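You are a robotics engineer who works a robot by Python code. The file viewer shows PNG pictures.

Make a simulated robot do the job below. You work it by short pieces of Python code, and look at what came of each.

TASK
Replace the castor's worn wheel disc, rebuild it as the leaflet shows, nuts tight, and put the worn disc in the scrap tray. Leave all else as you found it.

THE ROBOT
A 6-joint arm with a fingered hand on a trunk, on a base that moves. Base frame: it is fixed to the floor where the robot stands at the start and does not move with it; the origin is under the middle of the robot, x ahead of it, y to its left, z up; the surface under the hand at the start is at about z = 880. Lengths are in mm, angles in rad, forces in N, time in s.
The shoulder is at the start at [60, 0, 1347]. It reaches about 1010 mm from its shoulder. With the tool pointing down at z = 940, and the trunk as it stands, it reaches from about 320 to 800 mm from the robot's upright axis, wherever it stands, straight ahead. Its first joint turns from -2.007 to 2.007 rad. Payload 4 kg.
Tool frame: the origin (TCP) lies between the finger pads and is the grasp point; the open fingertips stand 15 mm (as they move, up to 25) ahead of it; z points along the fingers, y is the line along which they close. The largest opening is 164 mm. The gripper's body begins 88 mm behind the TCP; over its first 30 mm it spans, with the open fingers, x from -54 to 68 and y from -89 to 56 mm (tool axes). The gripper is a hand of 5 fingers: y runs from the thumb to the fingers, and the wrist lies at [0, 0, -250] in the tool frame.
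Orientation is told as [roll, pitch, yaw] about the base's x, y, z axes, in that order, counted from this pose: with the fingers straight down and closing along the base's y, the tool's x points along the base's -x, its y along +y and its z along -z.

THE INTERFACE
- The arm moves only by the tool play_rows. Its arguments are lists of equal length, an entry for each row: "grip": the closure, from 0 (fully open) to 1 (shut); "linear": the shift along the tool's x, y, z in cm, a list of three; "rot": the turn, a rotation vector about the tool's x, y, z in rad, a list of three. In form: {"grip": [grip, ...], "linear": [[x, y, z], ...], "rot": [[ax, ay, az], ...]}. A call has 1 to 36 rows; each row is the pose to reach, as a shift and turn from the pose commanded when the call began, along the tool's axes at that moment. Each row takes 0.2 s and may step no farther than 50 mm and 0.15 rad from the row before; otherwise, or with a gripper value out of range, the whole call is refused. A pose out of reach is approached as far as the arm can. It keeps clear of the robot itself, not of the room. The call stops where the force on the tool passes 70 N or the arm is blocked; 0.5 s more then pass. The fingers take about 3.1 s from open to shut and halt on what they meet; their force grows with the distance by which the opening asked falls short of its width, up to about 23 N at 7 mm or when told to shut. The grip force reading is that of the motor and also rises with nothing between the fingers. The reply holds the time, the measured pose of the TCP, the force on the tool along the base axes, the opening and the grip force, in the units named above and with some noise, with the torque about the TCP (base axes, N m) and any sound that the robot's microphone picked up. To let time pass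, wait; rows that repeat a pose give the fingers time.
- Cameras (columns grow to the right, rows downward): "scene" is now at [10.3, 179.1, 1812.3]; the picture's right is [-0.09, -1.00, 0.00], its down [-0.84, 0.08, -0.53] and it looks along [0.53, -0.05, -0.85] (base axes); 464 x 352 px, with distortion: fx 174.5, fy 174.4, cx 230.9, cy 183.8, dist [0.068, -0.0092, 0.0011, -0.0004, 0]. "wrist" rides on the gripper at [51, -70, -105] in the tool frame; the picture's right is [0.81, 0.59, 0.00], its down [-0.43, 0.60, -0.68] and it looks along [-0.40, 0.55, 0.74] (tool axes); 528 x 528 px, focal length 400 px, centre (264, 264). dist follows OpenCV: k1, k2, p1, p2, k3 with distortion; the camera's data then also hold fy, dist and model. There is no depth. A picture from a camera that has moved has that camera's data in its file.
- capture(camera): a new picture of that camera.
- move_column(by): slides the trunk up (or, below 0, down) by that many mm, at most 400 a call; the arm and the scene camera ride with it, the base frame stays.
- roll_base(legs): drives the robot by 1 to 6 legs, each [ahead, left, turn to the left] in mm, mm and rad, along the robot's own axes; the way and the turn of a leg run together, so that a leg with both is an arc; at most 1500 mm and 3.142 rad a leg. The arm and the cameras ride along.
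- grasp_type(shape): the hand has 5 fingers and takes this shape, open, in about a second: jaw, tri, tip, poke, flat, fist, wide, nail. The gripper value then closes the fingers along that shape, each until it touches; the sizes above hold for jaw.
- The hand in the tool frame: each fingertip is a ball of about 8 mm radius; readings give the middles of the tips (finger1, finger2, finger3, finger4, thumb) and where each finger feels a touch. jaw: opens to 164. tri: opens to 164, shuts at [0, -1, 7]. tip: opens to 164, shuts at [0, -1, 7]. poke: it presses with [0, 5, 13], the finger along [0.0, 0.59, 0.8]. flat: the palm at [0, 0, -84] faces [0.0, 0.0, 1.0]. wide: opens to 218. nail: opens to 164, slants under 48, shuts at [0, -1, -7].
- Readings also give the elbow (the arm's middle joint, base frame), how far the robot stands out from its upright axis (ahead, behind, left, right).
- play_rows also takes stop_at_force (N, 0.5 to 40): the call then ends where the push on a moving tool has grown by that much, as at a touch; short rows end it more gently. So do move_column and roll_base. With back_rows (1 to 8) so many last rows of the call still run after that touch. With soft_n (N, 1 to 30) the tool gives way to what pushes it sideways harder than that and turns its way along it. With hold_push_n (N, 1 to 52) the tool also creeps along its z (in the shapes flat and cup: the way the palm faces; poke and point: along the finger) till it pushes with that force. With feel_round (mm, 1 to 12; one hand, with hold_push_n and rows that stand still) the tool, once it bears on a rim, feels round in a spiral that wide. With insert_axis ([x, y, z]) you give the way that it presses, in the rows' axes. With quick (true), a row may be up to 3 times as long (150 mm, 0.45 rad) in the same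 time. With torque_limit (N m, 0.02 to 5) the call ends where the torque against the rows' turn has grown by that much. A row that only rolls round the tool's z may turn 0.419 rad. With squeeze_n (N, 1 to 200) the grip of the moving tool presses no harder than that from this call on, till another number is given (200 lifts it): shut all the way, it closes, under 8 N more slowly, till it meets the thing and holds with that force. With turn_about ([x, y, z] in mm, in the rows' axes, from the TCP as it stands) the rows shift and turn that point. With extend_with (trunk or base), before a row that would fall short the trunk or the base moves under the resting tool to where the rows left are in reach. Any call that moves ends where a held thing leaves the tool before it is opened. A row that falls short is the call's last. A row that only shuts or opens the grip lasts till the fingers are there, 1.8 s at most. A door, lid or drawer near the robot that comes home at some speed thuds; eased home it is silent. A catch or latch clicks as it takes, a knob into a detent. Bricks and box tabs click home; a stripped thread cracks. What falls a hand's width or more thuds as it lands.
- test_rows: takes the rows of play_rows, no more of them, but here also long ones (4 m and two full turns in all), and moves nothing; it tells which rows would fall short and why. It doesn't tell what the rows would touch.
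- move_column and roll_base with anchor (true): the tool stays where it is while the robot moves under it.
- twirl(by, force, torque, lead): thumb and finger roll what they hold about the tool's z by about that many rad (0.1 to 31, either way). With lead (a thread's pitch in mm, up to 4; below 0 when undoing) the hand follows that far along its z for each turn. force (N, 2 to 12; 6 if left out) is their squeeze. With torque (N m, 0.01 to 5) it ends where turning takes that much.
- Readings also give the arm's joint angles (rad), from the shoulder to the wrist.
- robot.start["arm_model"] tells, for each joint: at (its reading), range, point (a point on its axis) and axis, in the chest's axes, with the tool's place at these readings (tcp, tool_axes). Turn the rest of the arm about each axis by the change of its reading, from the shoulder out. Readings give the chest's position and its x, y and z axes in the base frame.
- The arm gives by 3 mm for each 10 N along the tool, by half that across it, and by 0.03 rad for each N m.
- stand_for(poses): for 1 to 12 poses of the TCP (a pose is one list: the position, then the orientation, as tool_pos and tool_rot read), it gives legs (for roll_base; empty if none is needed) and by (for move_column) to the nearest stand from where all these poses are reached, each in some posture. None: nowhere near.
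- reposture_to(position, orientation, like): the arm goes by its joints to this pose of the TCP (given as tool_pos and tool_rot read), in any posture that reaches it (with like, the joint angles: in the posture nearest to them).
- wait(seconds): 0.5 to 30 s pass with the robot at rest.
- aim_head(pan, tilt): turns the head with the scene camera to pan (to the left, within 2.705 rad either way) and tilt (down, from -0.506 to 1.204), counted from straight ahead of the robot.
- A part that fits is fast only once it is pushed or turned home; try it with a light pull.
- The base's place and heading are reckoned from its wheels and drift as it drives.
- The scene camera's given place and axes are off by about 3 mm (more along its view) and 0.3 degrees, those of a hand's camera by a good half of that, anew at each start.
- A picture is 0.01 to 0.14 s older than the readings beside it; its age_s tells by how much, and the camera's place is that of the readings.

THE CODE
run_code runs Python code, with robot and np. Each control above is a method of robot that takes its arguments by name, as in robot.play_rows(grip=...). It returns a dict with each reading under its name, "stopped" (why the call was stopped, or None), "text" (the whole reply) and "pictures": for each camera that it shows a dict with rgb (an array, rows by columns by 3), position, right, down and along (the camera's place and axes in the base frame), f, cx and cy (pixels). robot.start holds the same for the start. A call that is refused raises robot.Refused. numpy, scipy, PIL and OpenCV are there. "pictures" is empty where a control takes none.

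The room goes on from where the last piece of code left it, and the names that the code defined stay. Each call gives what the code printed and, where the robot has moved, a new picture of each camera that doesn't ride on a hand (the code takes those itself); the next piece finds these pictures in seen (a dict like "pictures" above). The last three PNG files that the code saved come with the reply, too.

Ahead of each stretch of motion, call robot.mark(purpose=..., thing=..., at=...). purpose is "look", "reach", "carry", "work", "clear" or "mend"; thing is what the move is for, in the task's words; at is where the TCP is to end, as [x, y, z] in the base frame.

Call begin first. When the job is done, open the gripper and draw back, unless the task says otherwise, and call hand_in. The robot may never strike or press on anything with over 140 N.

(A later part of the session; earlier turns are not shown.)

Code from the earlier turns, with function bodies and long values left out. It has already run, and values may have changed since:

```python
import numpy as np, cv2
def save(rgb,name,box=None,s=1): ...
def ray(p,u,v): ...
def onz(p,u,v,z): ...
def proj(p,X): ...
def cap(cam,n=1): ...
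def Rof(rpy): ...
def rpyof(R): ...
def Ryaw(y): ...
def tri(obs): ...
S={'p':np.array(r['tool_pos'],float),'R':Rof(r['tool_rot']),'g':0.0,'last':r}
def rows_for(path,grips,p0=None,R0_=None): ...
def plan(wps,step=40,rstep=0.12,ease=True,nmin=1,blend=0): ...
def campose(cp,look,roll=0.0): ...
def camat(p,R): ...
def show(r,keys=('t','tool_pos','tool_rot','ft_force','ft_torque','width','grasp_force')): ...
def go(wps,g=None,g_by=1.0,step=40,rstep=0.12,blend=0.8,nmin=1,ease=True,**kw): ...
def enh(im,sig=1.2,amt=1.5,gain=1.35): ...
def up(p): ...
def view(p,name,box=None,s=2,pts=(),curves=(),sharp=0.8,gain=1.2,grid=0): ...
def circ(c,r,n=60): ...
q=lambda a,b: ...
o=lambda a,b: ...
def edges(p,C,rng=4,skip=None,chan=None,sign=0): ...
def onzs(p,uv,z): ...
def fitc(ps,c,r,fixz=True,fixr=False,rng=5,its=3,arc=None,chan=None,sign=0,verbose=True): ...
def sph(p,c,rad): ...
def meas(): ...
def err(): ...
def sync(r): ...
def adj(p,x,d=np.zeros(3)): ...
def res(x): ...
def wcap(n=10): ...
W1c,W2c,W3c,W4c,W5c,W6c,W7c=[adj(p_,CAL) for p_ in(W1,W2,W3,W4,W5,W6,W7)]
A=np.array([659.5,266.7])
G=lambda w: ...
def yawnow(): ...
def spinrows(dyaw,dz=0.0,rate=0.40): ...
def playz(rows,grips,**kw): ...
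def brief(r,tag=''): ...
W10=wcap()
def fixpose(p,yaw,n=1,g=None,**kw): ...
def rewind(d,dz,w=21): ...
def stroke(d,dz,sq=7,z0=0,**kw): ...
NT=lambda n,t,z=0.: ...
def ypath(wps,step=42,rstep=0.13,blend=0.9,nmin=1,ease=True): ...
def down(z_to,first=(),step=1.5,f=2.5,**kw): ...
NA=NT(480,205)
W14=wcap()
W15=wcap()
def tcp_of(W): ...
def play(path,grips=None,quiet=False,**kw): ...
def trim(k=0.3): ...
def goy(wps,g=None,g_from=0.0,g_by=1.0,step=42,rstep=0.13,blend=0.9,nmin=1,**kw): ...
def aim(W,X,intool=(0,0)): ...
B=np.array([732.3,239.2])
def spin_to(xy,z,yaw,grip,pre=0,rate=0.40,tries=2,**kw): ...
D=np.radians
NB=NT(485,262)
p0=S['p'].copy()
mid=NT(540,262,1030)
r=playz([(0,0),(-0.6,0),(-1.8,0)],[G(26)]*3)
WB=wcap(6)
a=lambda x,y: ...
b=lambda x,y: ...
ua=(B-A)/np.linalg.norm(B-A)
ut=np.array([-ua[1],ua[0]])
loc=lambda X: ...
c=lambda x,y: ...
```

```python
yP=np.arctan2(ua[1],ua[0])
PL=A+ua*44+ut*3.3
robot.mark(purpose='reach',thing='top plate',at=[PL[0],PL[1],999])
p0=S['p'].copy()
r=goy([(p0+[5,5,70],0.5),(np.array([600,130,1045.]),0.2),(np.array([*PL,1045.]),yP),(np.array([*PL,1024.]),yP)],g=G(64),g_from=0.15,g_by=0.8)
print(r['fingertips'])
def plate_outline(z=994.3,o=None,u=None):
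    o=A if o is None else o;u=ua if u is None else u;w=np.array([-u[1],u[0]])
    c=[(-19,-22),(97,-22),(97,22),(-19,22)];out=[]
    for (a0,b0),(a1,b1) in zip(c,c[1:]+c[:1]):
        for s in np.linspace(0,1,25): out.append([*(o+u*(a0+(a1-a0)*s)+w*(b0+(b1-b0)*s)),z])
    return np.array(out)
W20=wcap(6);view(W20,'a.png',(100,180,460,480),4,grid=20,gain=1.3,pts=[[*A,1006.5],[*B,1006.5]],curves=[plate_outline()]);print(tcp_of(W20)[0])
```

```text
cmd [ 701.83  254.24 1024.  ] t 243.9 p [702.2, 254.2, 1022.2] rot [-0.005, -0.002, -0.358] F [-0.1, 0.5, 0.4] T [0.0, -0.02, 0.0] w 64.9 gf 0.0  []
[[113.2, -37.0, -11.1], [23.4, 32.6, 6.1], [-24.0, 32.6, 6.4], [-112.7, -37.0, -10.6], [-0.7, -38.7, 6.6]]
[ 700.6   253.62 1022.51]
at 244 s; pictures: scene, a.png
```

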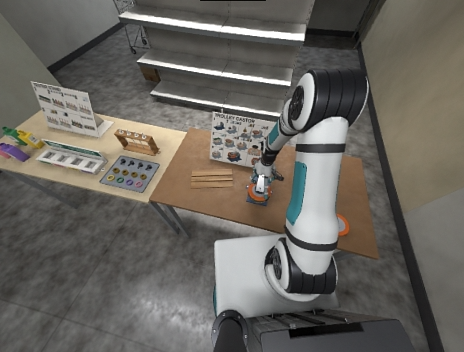

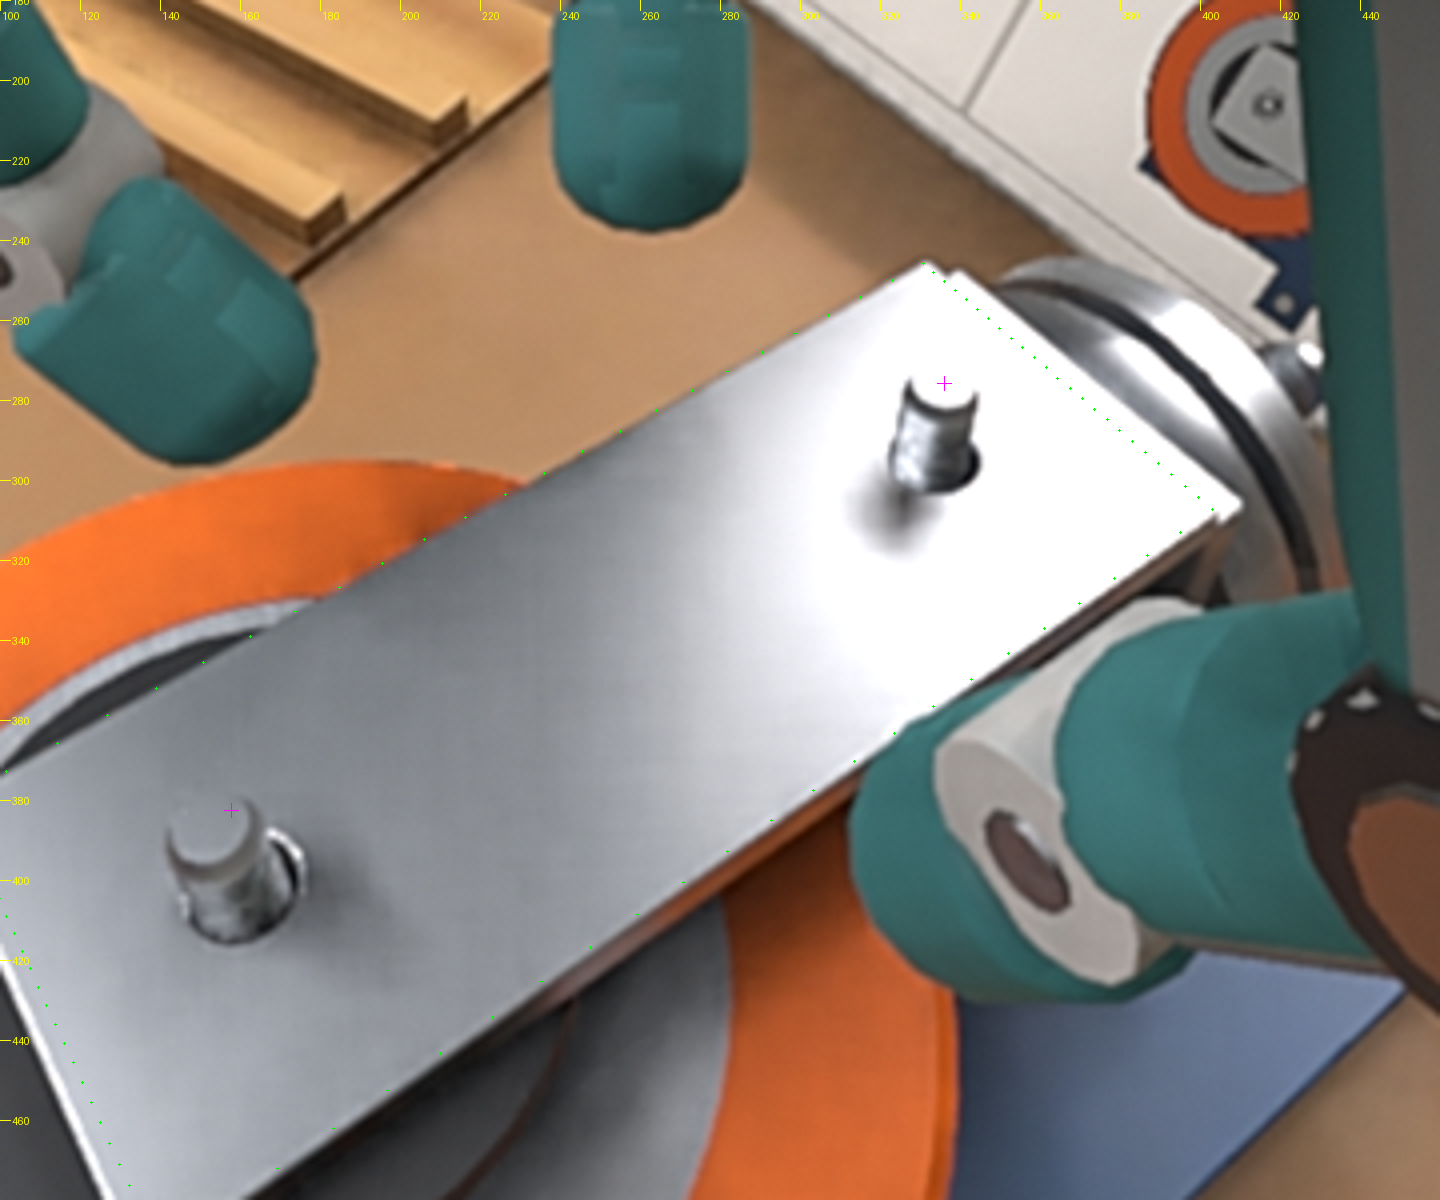

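```python
a_=onz(W20,153,387.5,1006.5);b_=onz(W20,335,276.7,1006.5);print(a_,b_,np.linalg.norm(b_-a_),np.degrees(np.arctan2(*(b_-a_)[[1,0]])))
xy=aim(W20,PL+[-0.8,0.3]);print(xy)
r=play([(np.array([*xy,z]),S['R']) for z in (1018,1010,1004,1001.5,1000.2)],stop_at_force=3)
assert not r['stopped']
r=playz([(0,0)]*3,[1.0]*3,squeeze_n=12);brief(r);print(r['fingertips'])
Wpl0=wcap(6);PLgrip=(S['p'].copy(),S['R'].copy(),meas()[0])
robot.mark(purpose='carry',thing='top plate',at=[xy[0],xy[1],1025])
r=play([(S['p']+[0,0,dz],S['R']) for dz in (1.5,4,7,11,15,19,24)],1.0,stop_at_force=9);print(r['fingertips'])
Wpl1=wcap(6);view(Wpl0,'a.png',None,2,grid=50,gain=1.1);view(Wpl1,'b.png',None,2,grid=50,gain=1.1)
```

```text
[ 657.41  266.81 1006.5 ] [ 731.61  239.35 1006.5 ] 79.118104527649 -20.30606099218304
[702.25 255.16]
cmd [ 702.25  255.16 1000.2 ] t 245.4 p [702.5, 254.7, 1000.1] rot [-0.005, -0.002, -0.358] F [-0.5, 0.5, 0.2] T [0.02, -0.01, -0.02] w 64.9 gf 0.1  []
 t 247.1 p [702.1, 254.6, 999.9] rot [-0.005, -0.002, -0.358] F [-0.8, -0.6, -0.2] T [0.01, 0.01, 0.02] w 46.5 gf 12.1  ['touch: [-, [17.4, 19.8, 6.7], [-17.3, 18.9, 5.8], -, [-0.3, -24.2, 6.5]]']
[[104.6, -34.4, -4.0], [17.7, 25.9, 6.8], [-17.3, 25.8, 6.2], [-104.9, -34.1, -4.2], [0.1, -29.0, 5.9]]
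cmd [ 702.25  255.16 1024.2 ] t 248.9 p [702.3, 253.5, 1023.7] rot [-0.004, -0.002, -0.358] F [0.3, -1.2, -1.9] T [0.01, -0.02, 0.0] w 46.5 gf 12.1  ['touch: [-, [17.9, 18.8, 7.0], [-17.5, 18.2, 6.1], -, [0.6, -24.3, 6.5]]']
[[88.8, -29.6, 4.7], [16.6, 24.8, 6.2], [-17.9, 24.9, 6.0], [-100.8, -32.7, -0.5], [0.2, -30.9, 6.1]]
at 249 s; pictures: scene, a.png, b.png
```

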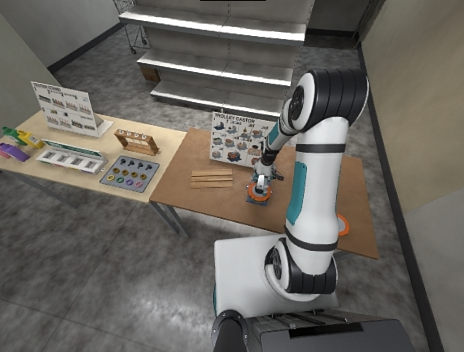

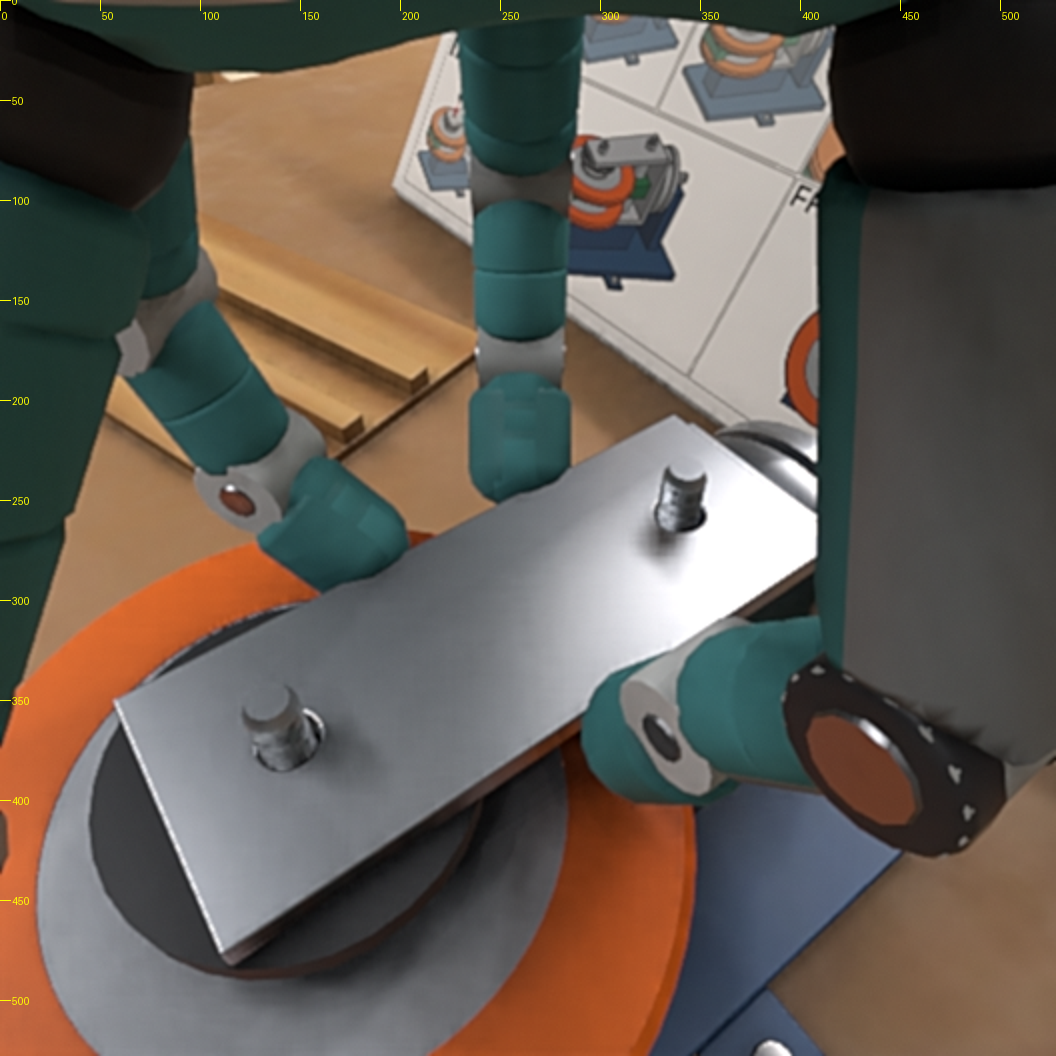

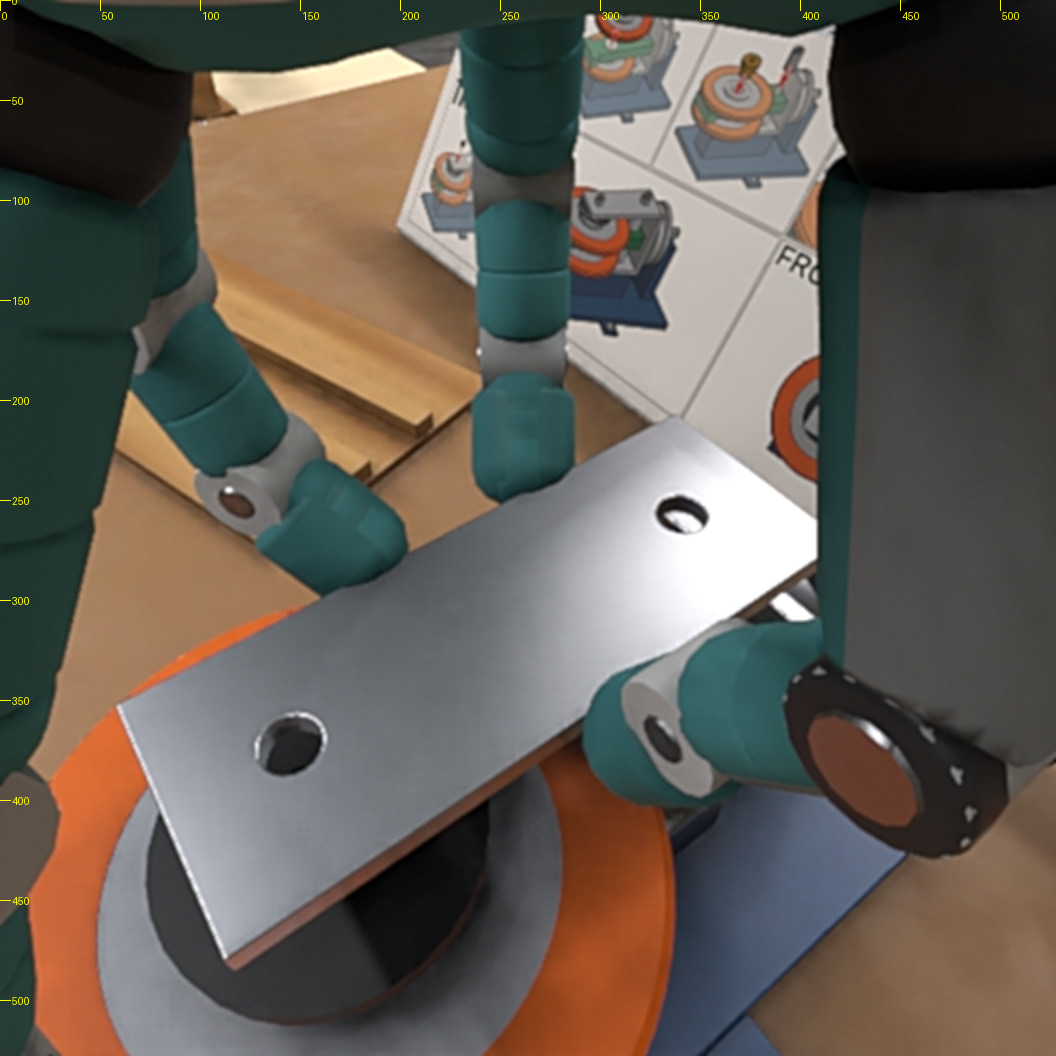

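```python
RN=np.array([820.4,398.]);RF=np.array([834.3,655.7]);ur=(RF-RN)/np.linalg.norm(RF-RN);yR=np.arctan2(ur[1],ur[0])-np.pi/2;print(np.degrees(yR))
tgt=RF-ur*11
robot.mark(purpose='carry',thing='top plate',at=[tgt[0],tgt[1],906])
p0=S['p'].copy()
r=goy([(p0+[10,30,15],yP),(np.array([770,450,1030.]),-0.15),(np.array([*(tgt-ur*65),950.]),yR)])
W21=wcap(6)
def rails(z=896):
    w=np.array([ur[1],-ur[0]]);out=[]
    for o in (-26,-14,14,26): out+= [[*(RN+(RF-RN)*s+w*o),z] for s in np.linspace(0,1,60)]
    return np.array(out)
view(W21,'a.png',None,2.5,grid=50,gain=1.1,curves=[rails()])
```

```text
-3.087467309736812
cmd [830.21 579.81 950.  ] t 251.5 p [828.2, 581.1, 949.0] rot [0.001, 0.004, -0.051] F [0.3, 0.5, -1.6] T [0.03, -0.02, 0.0] w 47.4 gf 11.8  ['touch: [-, [17.1, 18.3, 6.6], [-17.6, 18.0, 5.4], -, [0.1, -24.8, 6.0]]']
at 252 s; pictures: scene, a.png
```

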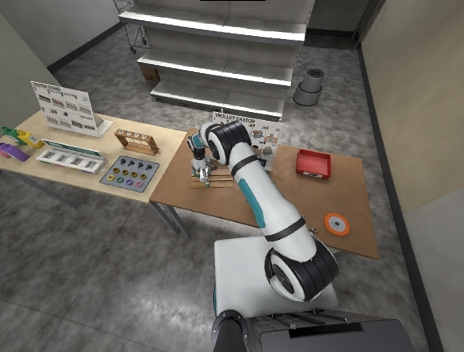

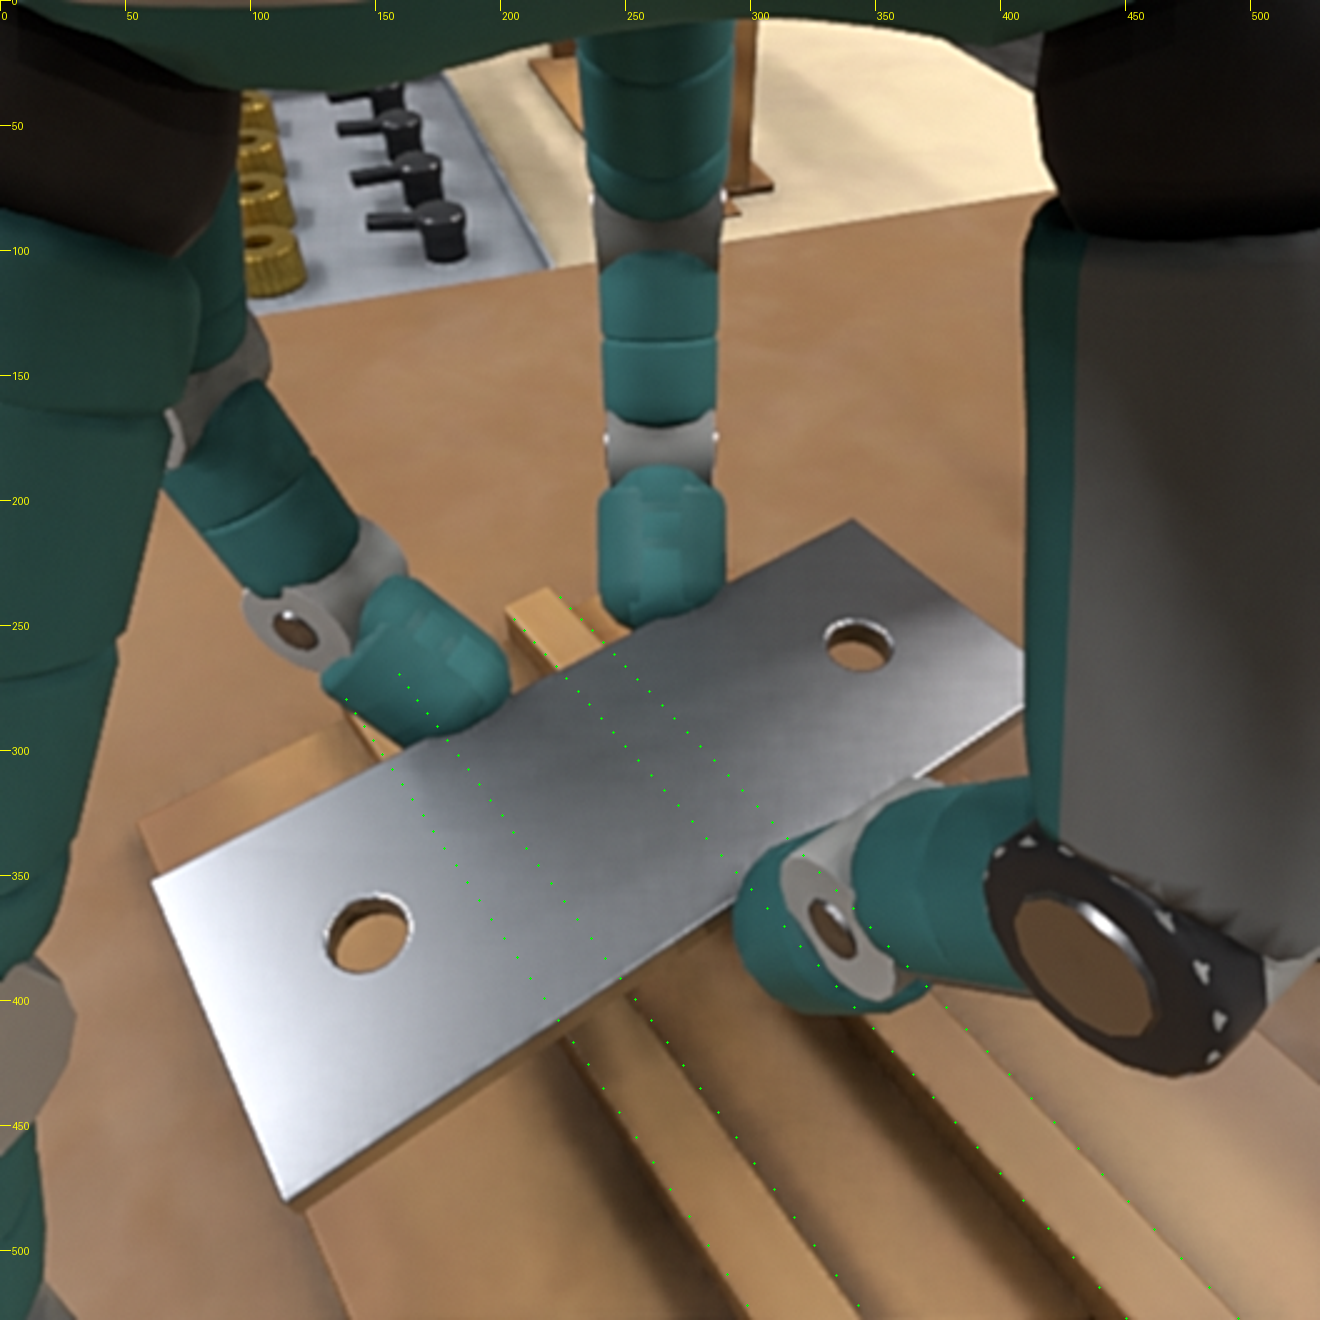

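```python
e1=onz(W21,202.3,243.5,896);e2=onz(W21,218.5,235.3,896);print(e1,e2)
RF=RF+ur*(((e1+e2)[:2]/2-RF)@ur);print(RF)
xy=aim(W21,RF-ur*10);print(xy)
r=goy([(np.array([*xy,928.]),yR),(np.array([*xy,915.]),yR)],step=25)
r=down(900,first=(912,910),step=1.2,f=2);print(r['fingertips'])
PLput=(S['p'].copy(),S['R'].copy());W22=wcap(4)
view(W22,'a.png',None,2,grid=50,gain=1.1)
```

```text
[848.54 658.94 896.  ] [859.38 658.74 896.  ]
[834.53 659.89]
[835.36 649.86]
cmd [835.36 649.86 915.  ] t 253.1 p [833.3, 650.2, 913.4] rot [0.001, 0.004, -0.051] F [0.1, -0.7, -2.1] T [0.02, -0.03, 0.02] w 46.9 gf 12.3  ['touch: [-, [18.2, 18.7, 5.4], [-18.1, 17.5, 6.1], -, [-0.2, -25.0, 6.4]]']
cmd [835.36 649.86 906.  ] t 254.7 p [833.5, 649.8, 906.0] rot [0.001, 0.004, -0.051] F [-0.3, -0.6, -1.1] T [-0.04, -0.02, 0.02] w 47.2 gf 11.8 stopped in row 6: the force on the tool changed by as much as was asked; the commanded pose now lies on the row's line, as far along as the tool got ['touch: [-, [17.7, 19.1, 6.1], [-18.2, 19.2, 6.8], -, [-0.2, -24.7, 6.0]]']
[[88.8, -29.6, 4.7], [18.1, 24.0, 6.3], [-17.6, 24.4, 6.0], [-100.8, -32.7, -0.5], [-0.3, -30.2, 6.4]]
at 255 s; pictures: scene, a.png
```

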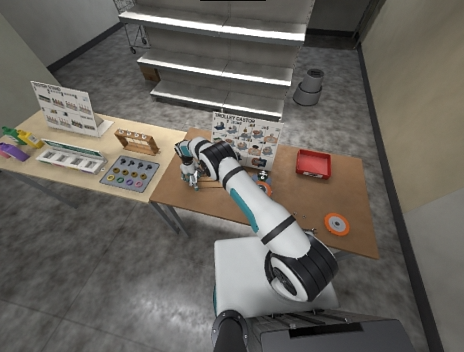

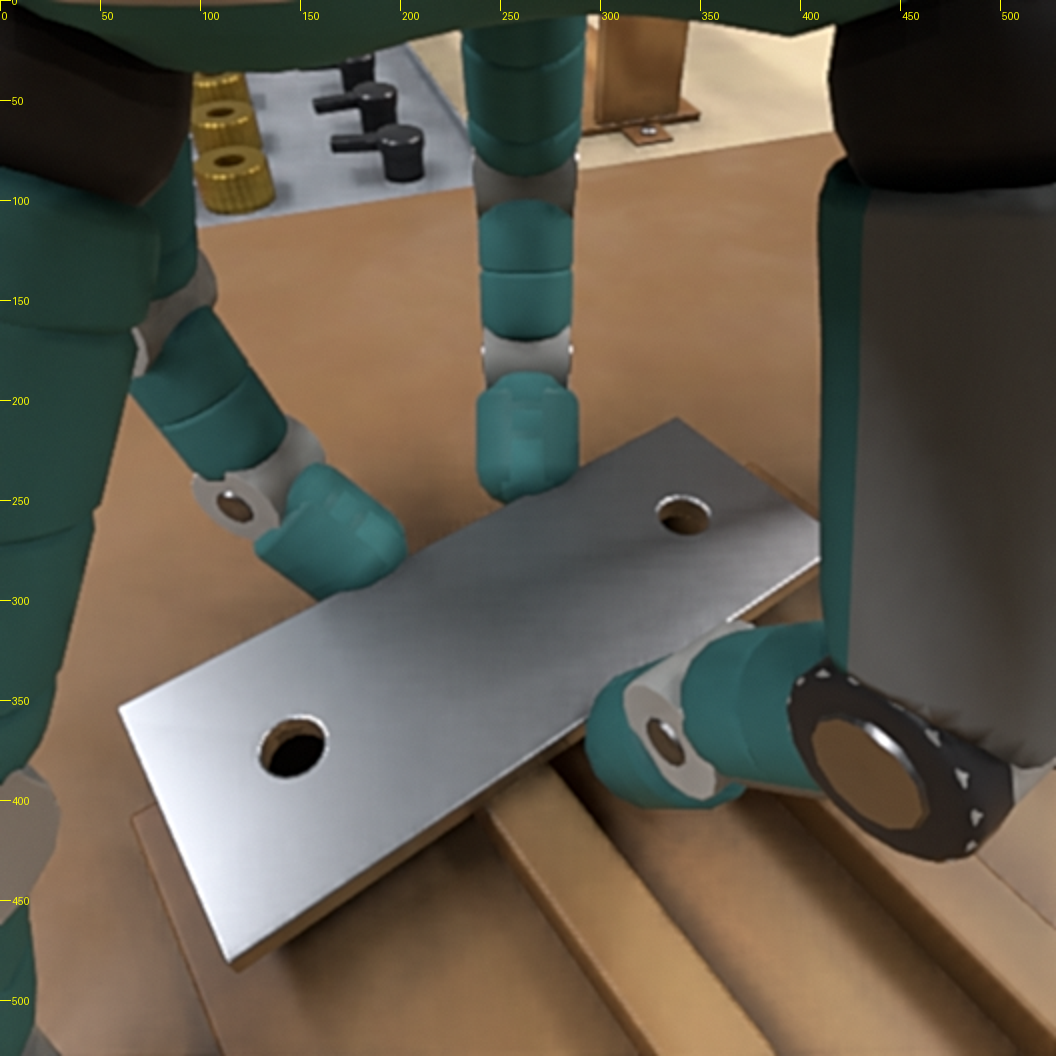

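```python
A=np.array([659.0,266.9]);B=np.array([732.2,239.2])
robot.mark(purpose='clear',thing='top plate',at=[835,650,930])
r=playz([(0,0),(-0.8,0),(-2.4,0)],[G(66)]*3);brief(r)
W23=wcap(4);view(W23,'a.png',None,1.5,grid=50,gain=1.1)
robot.mark(purpose='reach',thing='thread guard',at=[A[0],A[1],1025])
yG=D(-170)
p0=S['p'].copy()
r=goy([(p0+[-15,-25,70],-0.35),(np.array([730,420,1050.]),-1.7),(np.array([*A,1050.]),yG+0.1),(np.array([*A,1026.]),yG)],g=G(70),rstep=0.14)
W24=wcap(6);view(W24,'b.png',None,2.5,grid=50,gain=1.4,pts=[[*A,1006.5],[*B,1006.5]],curves=[circ([*A,990],28)]);print(tcp_of(W24)[0],r['fingertips'])
```

```text
t 256.7 p [833.5, 649.6, 930.7] rot [0.002, 0.002, -0.051] F [-0.1, -0.6, 0.0] T [0.04, 0.05, -0.01] w 65.4 gf 0.0  []
cmd [ 659.   266.9 1026. ] t 261.6 p [659.8, 266.8, 1028.2] rot [-0.001, -0.003, -2.962] F [-0.2, -0.8, 0.1] T [-0.02, 0.0, 0.0] w 68.5 gf 0.2  []
[ 658.64  265.97 1026.81] [[114.5, -37.5, -11.0], [25.6, 35.5, 7.2], [-25.5, 34.1, 5.9], [-112.7, -37.0, -11.5], [0.0, -43.0, 7.1]]
at 262 s; pictures: scene, a.png, b.png
```

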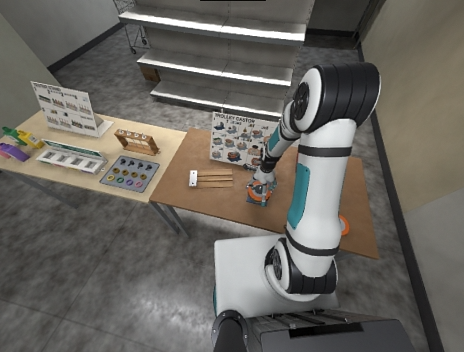

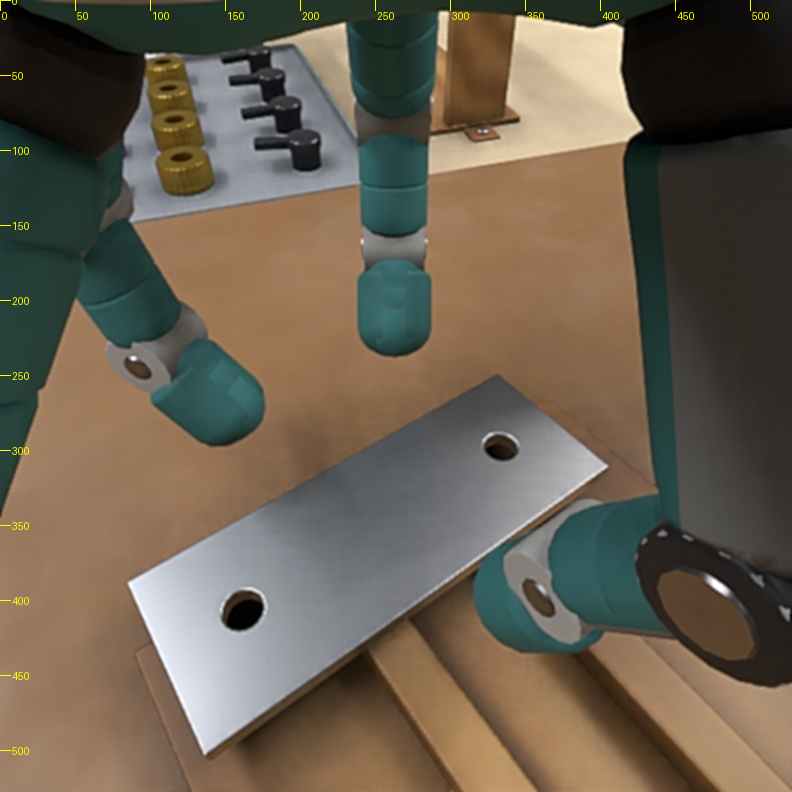

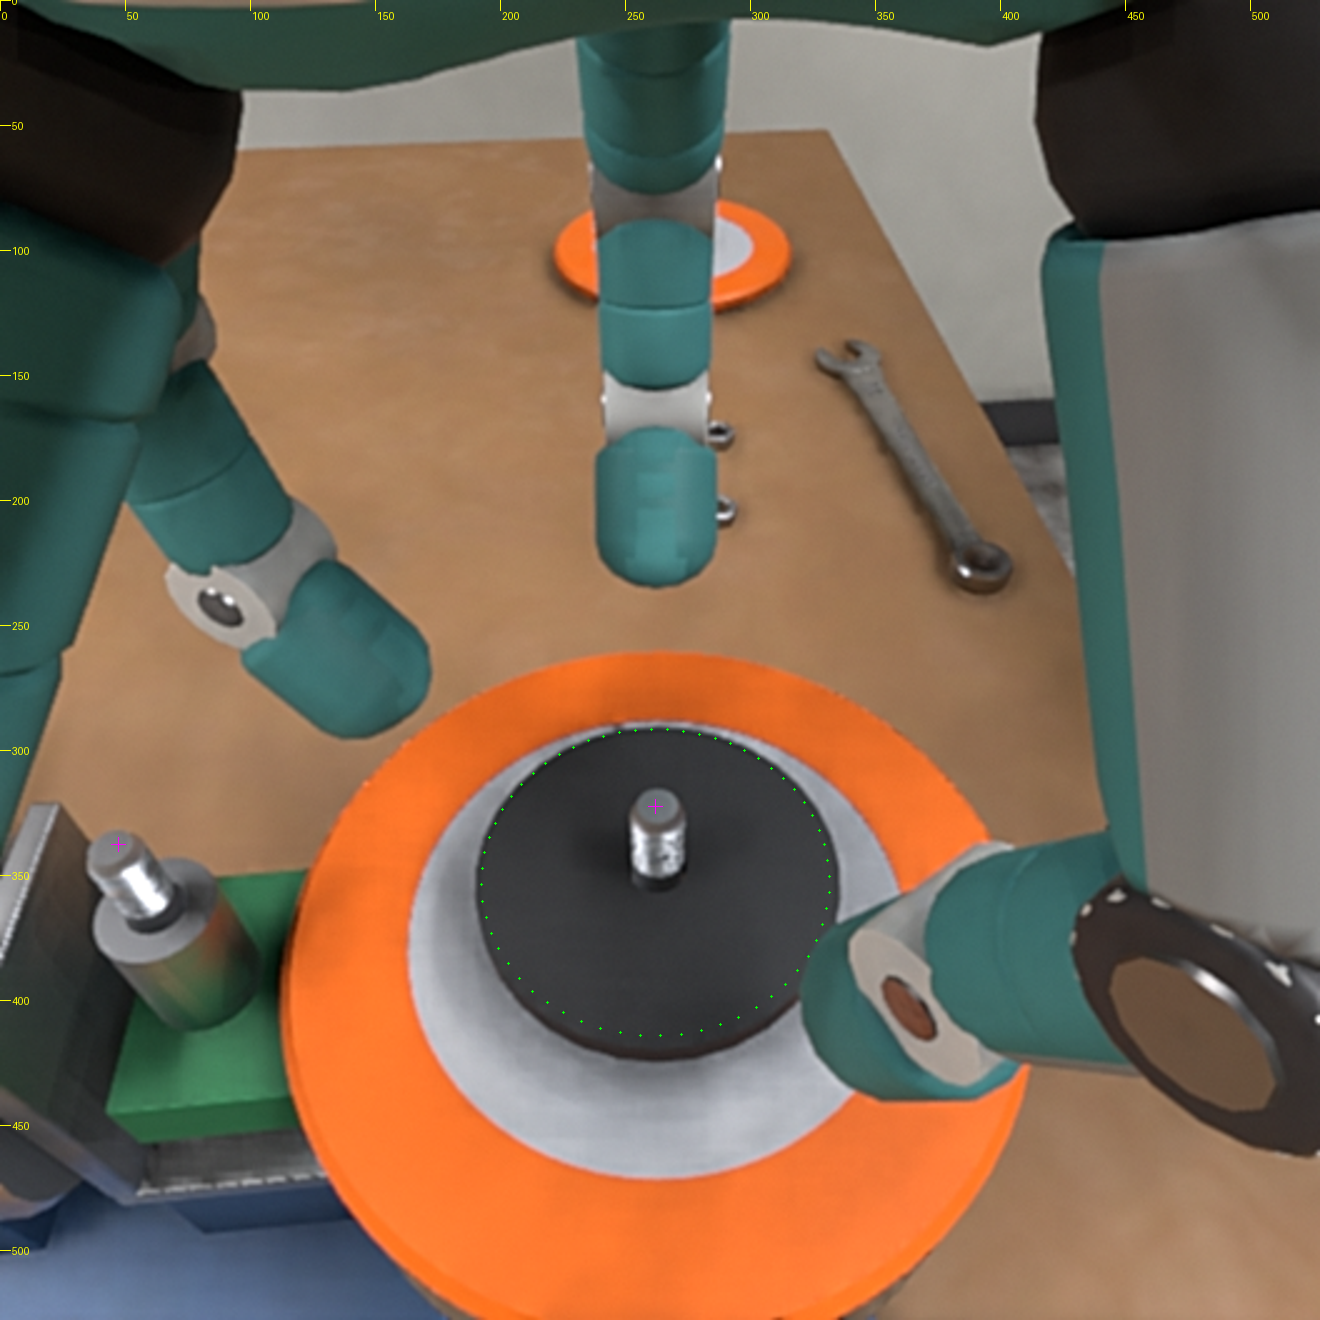

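```python
fitc([W24],[*A,974.4],42.9,fixz=False,fixr=True,chan=(1,0,-1),sign=1)
c,rr=fitc([W24],[*A,990],29,rng=4,chan=(1,1,1),sign=1,arc=[(80,180),(-180,-80)])
sA=onz(W24,263.2,322.5,1006.5);print(sA)
view(W24,'a.png',(185,280,345,440),7,grid=10,gain=2.2,curves=[circ(c,rr),circ(c-[0,0,4],rr)])
xy=aim(W24,sA,(0,-0.5));print(xy)
r=play([(np.array([*xy,z]),S['R']) for z in (1019,1009,1000,995.5,993.0)],stop_at_force=3)
assert not r['stopped']
r=playz([(0,0)]*3,[1.0]*3,squeeze_n=8);brief(r);print(r['fingertips'])
Wg0=wcap(6)
robot.mark(purpose='carry',thing='thread guard',at=[xy[0],xy[1],1022])
r=play([(S['p']+[0,0,dz],S['R']) for dz in (1.5,4,8,13,18,23,29)],1.0,stop_at_force=8);print(r['fingertips'])
Wg1=wcap(6);view(Wg1,'b.png',None,2,grid=50,gain=1.4)
```

```text
circle [658.43 266.87 973.98] r 42.90 n 105 inl 105 med 0.06
circle [658.99 267.83 990.  ] r 29.28 n 66 inl 66 med 0.05
[ 658.65  266.96 1006.5 ]
[659.09 267.4 ]
cmd [659.09 267.4  993.  ] t 263.4 p [658.0, 265.7, 994.6] rot [-0.001, -0.004, -2.964] F [0.7, 0.1, -0.3] T [0.0, -0.01, 0.02] w 68.5 gf 0.1  []
 t 265.3 p [658.2, 265.9, 994.7] rot [-0.001, -0.004, -2.964] F [-0.5, 1.2, -0.9] T [0.0, 0.02, 0.0] w 52.2 gf 7.9  ['touch: [-, [18.8, 23.0, 7.2], [-15.6, 24.0, 6.5], -, [-1.3, -27.4, 6.2]]']
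[[99.0, -31.3, 0.5], [21.2, 28.7, 7.2], [-20.4, 26.8, 6.8], [-98.7, -32.4, -0.1], [0.0, -32.7, 7.1]]
cmd [ 659.09  267.4  1022.  ] t 267.1 p [659.1, 266.1, 1022.9] rot [-0.001, -0.002, -2.964] F [0.3, -0.3, 0.4] T [-0.01, -0.05, 0.01] w 52.2 gf 7.6  ['touch: [-, [18.3, 23.4, 6.3], [-16.9, 23.2, 5.9], -, [-0.5, -28.6, 7.4]]']
[[88.7, -29.2, 5.6], [20.7, 28.0, 5.7], [-20.4, 26.8, 6.8], [-90.8, -29.6, 4.2], [0.0, -32.7, 7.1]]
at 267 s; pictures: scene, a.png, b.png
```

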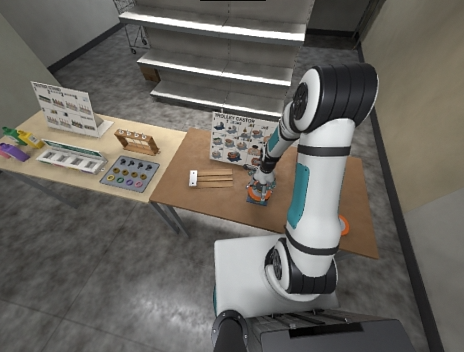

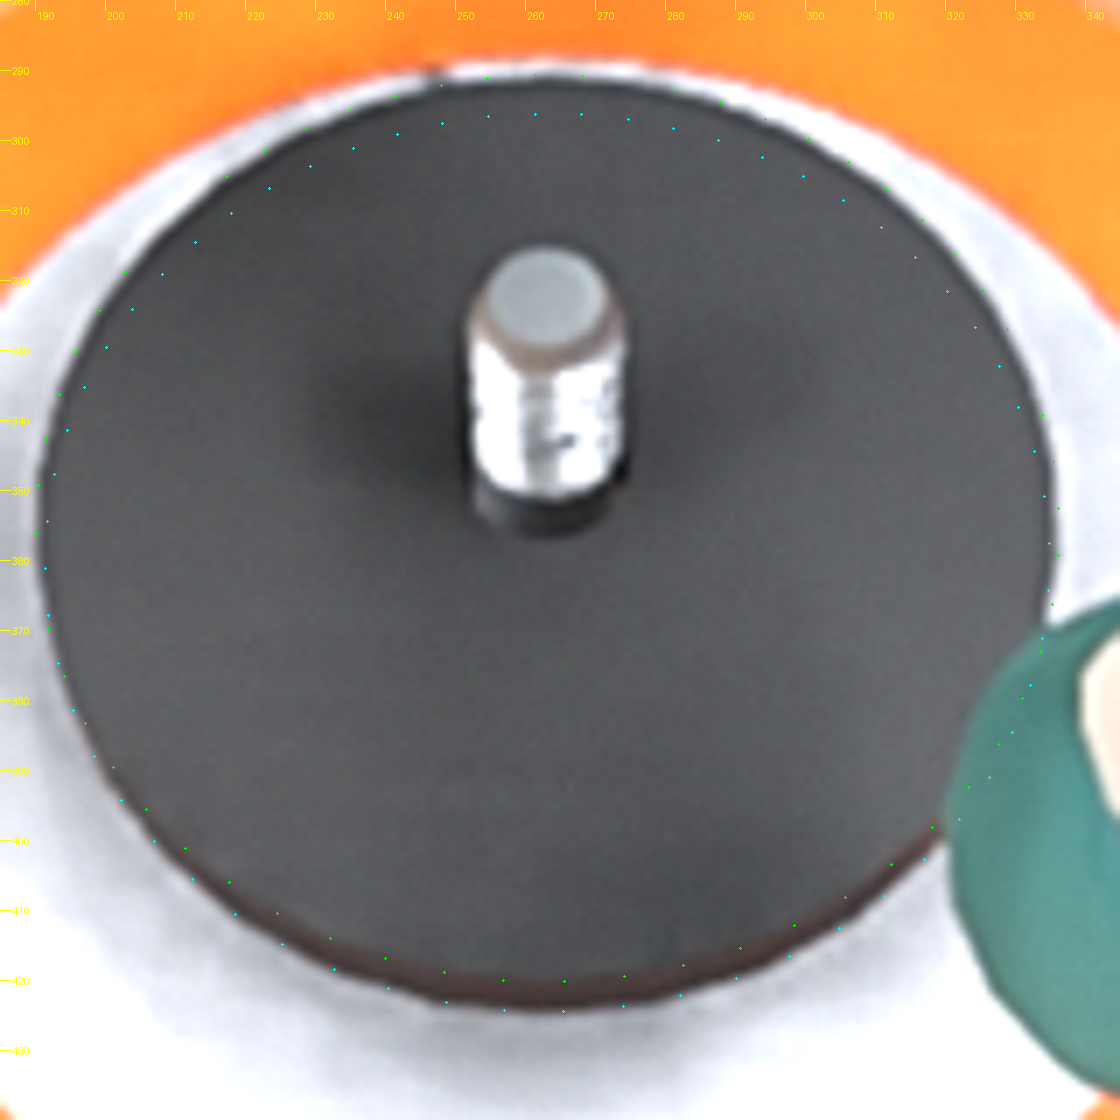

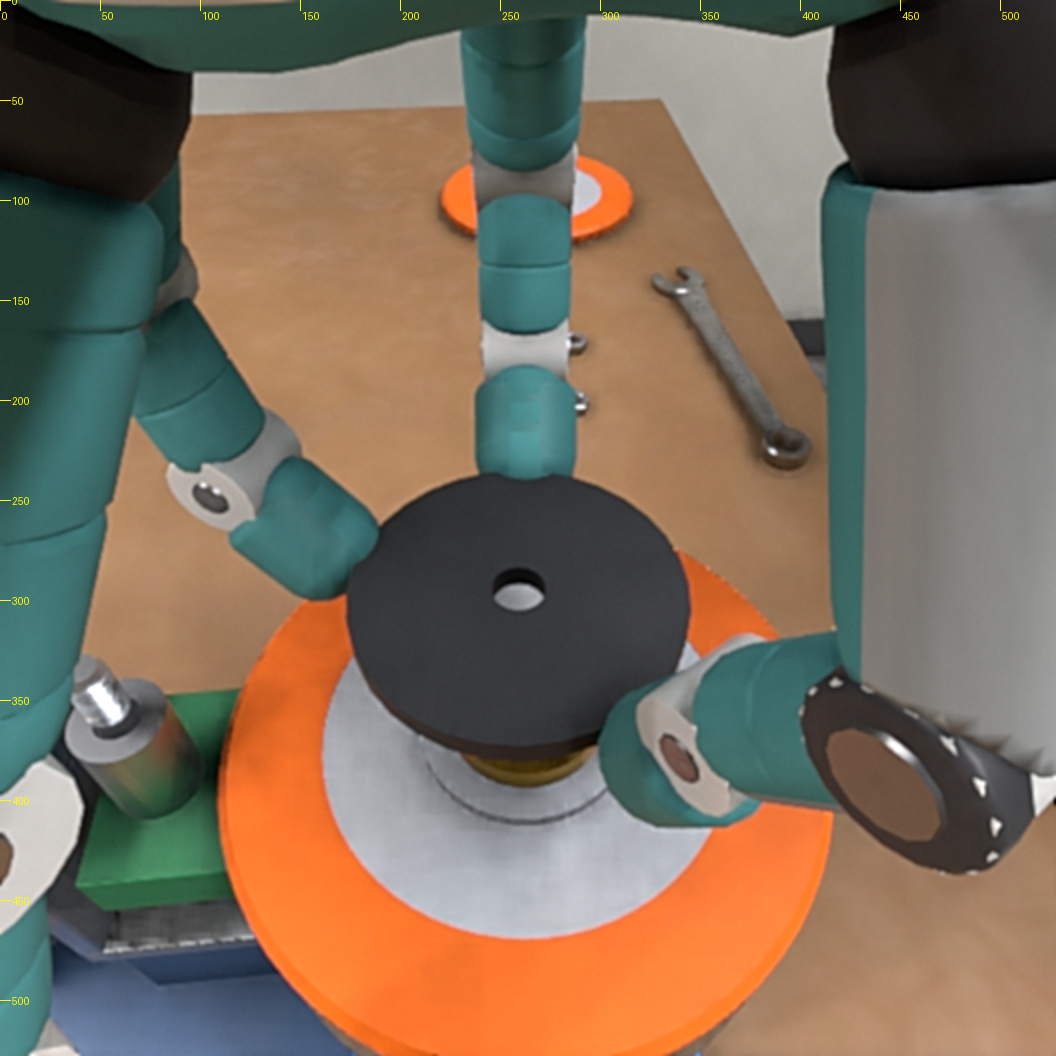

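```python
P=np.array([onz(W20,100+a/4,180+b/4,896) for a,b in((308,220),(344,195),(432,124),(466,95))]);print(P)
RN=P.mean(0)[:2]*0.6+0.4*np.array([821,400.]);print(RN)
tgt=RN+ur*13;yG2=yR-np.pi
robot.mark(purpose='carry',thing='thread guard',at=[tgt[0],tgt[1],906])
p0=S['p'].copy()
r=goy([(p0+[25,35,12],yG),(np.array([790,410,1030.]),yG2+0.05),(np.array([*(tgt+ur*10),985.]),yG2),(np.array([*tgt,935.]),yG2)])
W25=wcap(6);view(W25,'a.png',None,2.5,grid=50,gain=1.1,curves=[rails()])
```

```text
[[792.64 400.72 896.  ]
 [802.68 399.53 896.  ]
 [831.2  398.59 896.  ]
 [843.38 398.55 896.  ]]
[818.88 399.61]
cmd [819.58 412.59 935.  ] t 269.2 p [817.8, 410.9, 935.6] rot [0.004, -0.005, 3.092] F [0.1, 0.1, -0.5] T [0.01, -0.02, 0.03] w 52.2 gf 7.9  ['touch: [-, [19.2, 22.5, 7.2], [-15.8, 22.3, 6.6], -, [-0.9, -28.1, 6.4]]']
at 269 s; pictures: scene, a.png
```

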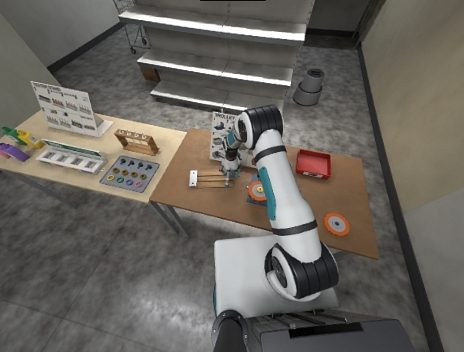

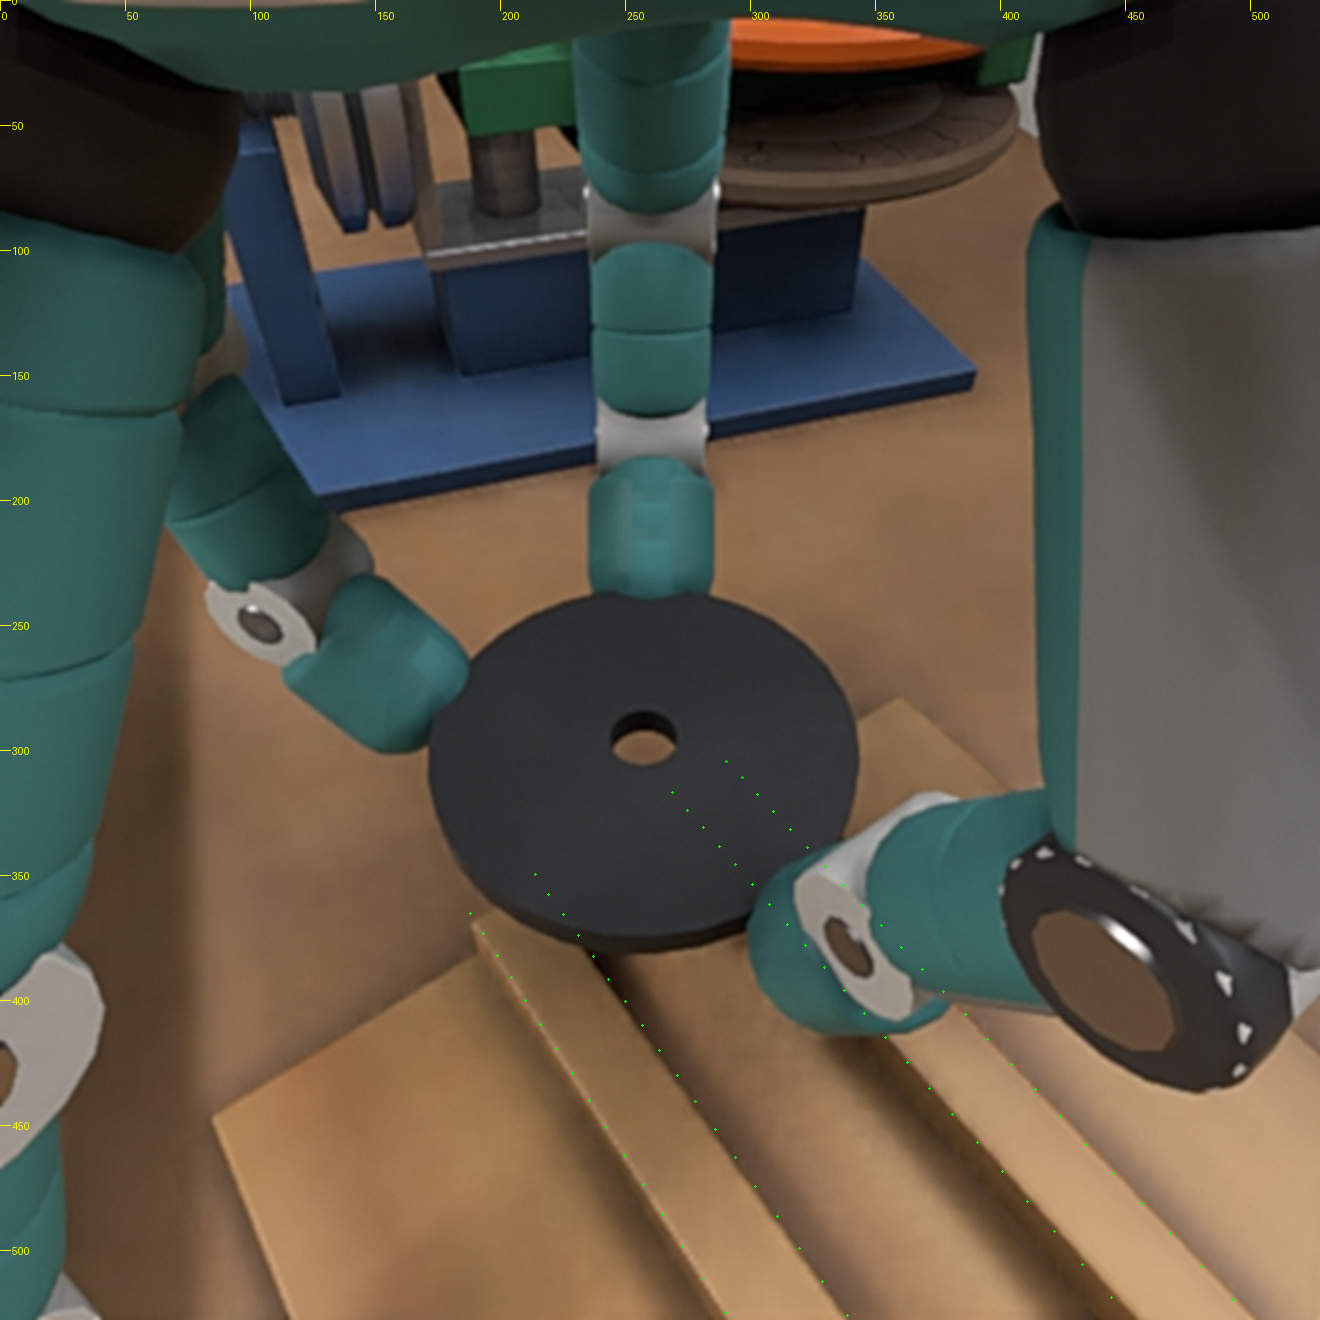

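```python
e=onz(W25,188.7,370.2,896);print(e);RN=RN+ur*((e[:2]-RN)@ur)+np.array([0.7,0]);print(RN)
xy=aim(W25,RN+ur*13,(1,0));print(xy)
r=play([(np.array([*xy,z]),S['R']) for z in (928,918,911,908,906.5,905.3,904,902.8,901.6,900.4)],stop_at_force=2)
GDput=(S['p'].copy(),S['R'].copy())
robot.mark(purpose='clear',thing='thread guard',at=[xy[0],xy[1],930])
r=playz([(0,0),(-0.8,0),(-2.4,0)],[G(70)]*3);brief(r)
W26=wcap(4);view(W26,'a.png',None,1.5,grid=50,gain=1.1)
robot.mark(purpose='reach',thing='brass bush',at=[A[0],A[1],1030])
yH=D(-130);p0=S['p'].copy()
r=goy([(p0+[-10,5,75],yG2),(np.array([770,385,1052.]),yG2+0.25),(np.array([*A,1052.]),yH),(np.array([*A,1030.]),yH)])
W27=wcap(6);view(W27,'b.png',(0,200,400,500),3.5,grid=20,gain=1.3,pts=[[*A,1006.5],[*B,1006.5]]);print(tcp_of(W27)[0],r['fingertips'])
u,v=proj(W27,[*A,988])[0];view(W27,'c.png',(u-65,v-65,u+65,v+65),8,grid=10,gain=1.3,curves=[circ([*A,986],13),circ([*A,978],22)])
```

```text
[845.77 400.27 896.  ]
[819.7  401.71]
[822.08 416.75]
cmd [822.08 416.75 905.2 ] t 272.1 p [822.0, 416.6, 905.2] rot [0.004, -0.005, 3.092] F [0.0, -0.5, 1.1] T [0.01, -0.02, -0.01] w 52.2 gf 7.7 stopped in row 10: the force on the tool changed by as much as was asked; the commanded pose now lies on the row's line, as far along as the tool got ['touch: [-, [19.3, 24.7, 5.9], [-16.3, 23.4, 6.2], -, [-0.6, -28.1, 7.0]]']
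 t 274.2 p [820.4, 416.4, 929.7] rot [0.004, -0.003, 3.092] F [0.1, -0.5, -1.1] T [0.04, 0.0, -0.01] w 69.2 gf 0.1  []
cmd [ 659.   266.9 1030. ] t 276.8 p [657.5, 265.0, 1031.1] rot [-0.004, -0.002, -2.267] F [0.3, -0.1, -0.3] T [-0.02, 0.01, 0.0] w 69.2 gf 0.0  []
[ 659.55  264.25 1030.43] [[112.7, -37.4, -11.4], [25.0, 34.0, 7.0], [-24.6, 35.0, 5.9], [-110.8, -36.2, -8.5], [0.2, -43.3, 6.7]]
at 277 s; pictures: scene, a.png, b.png, c.png
```

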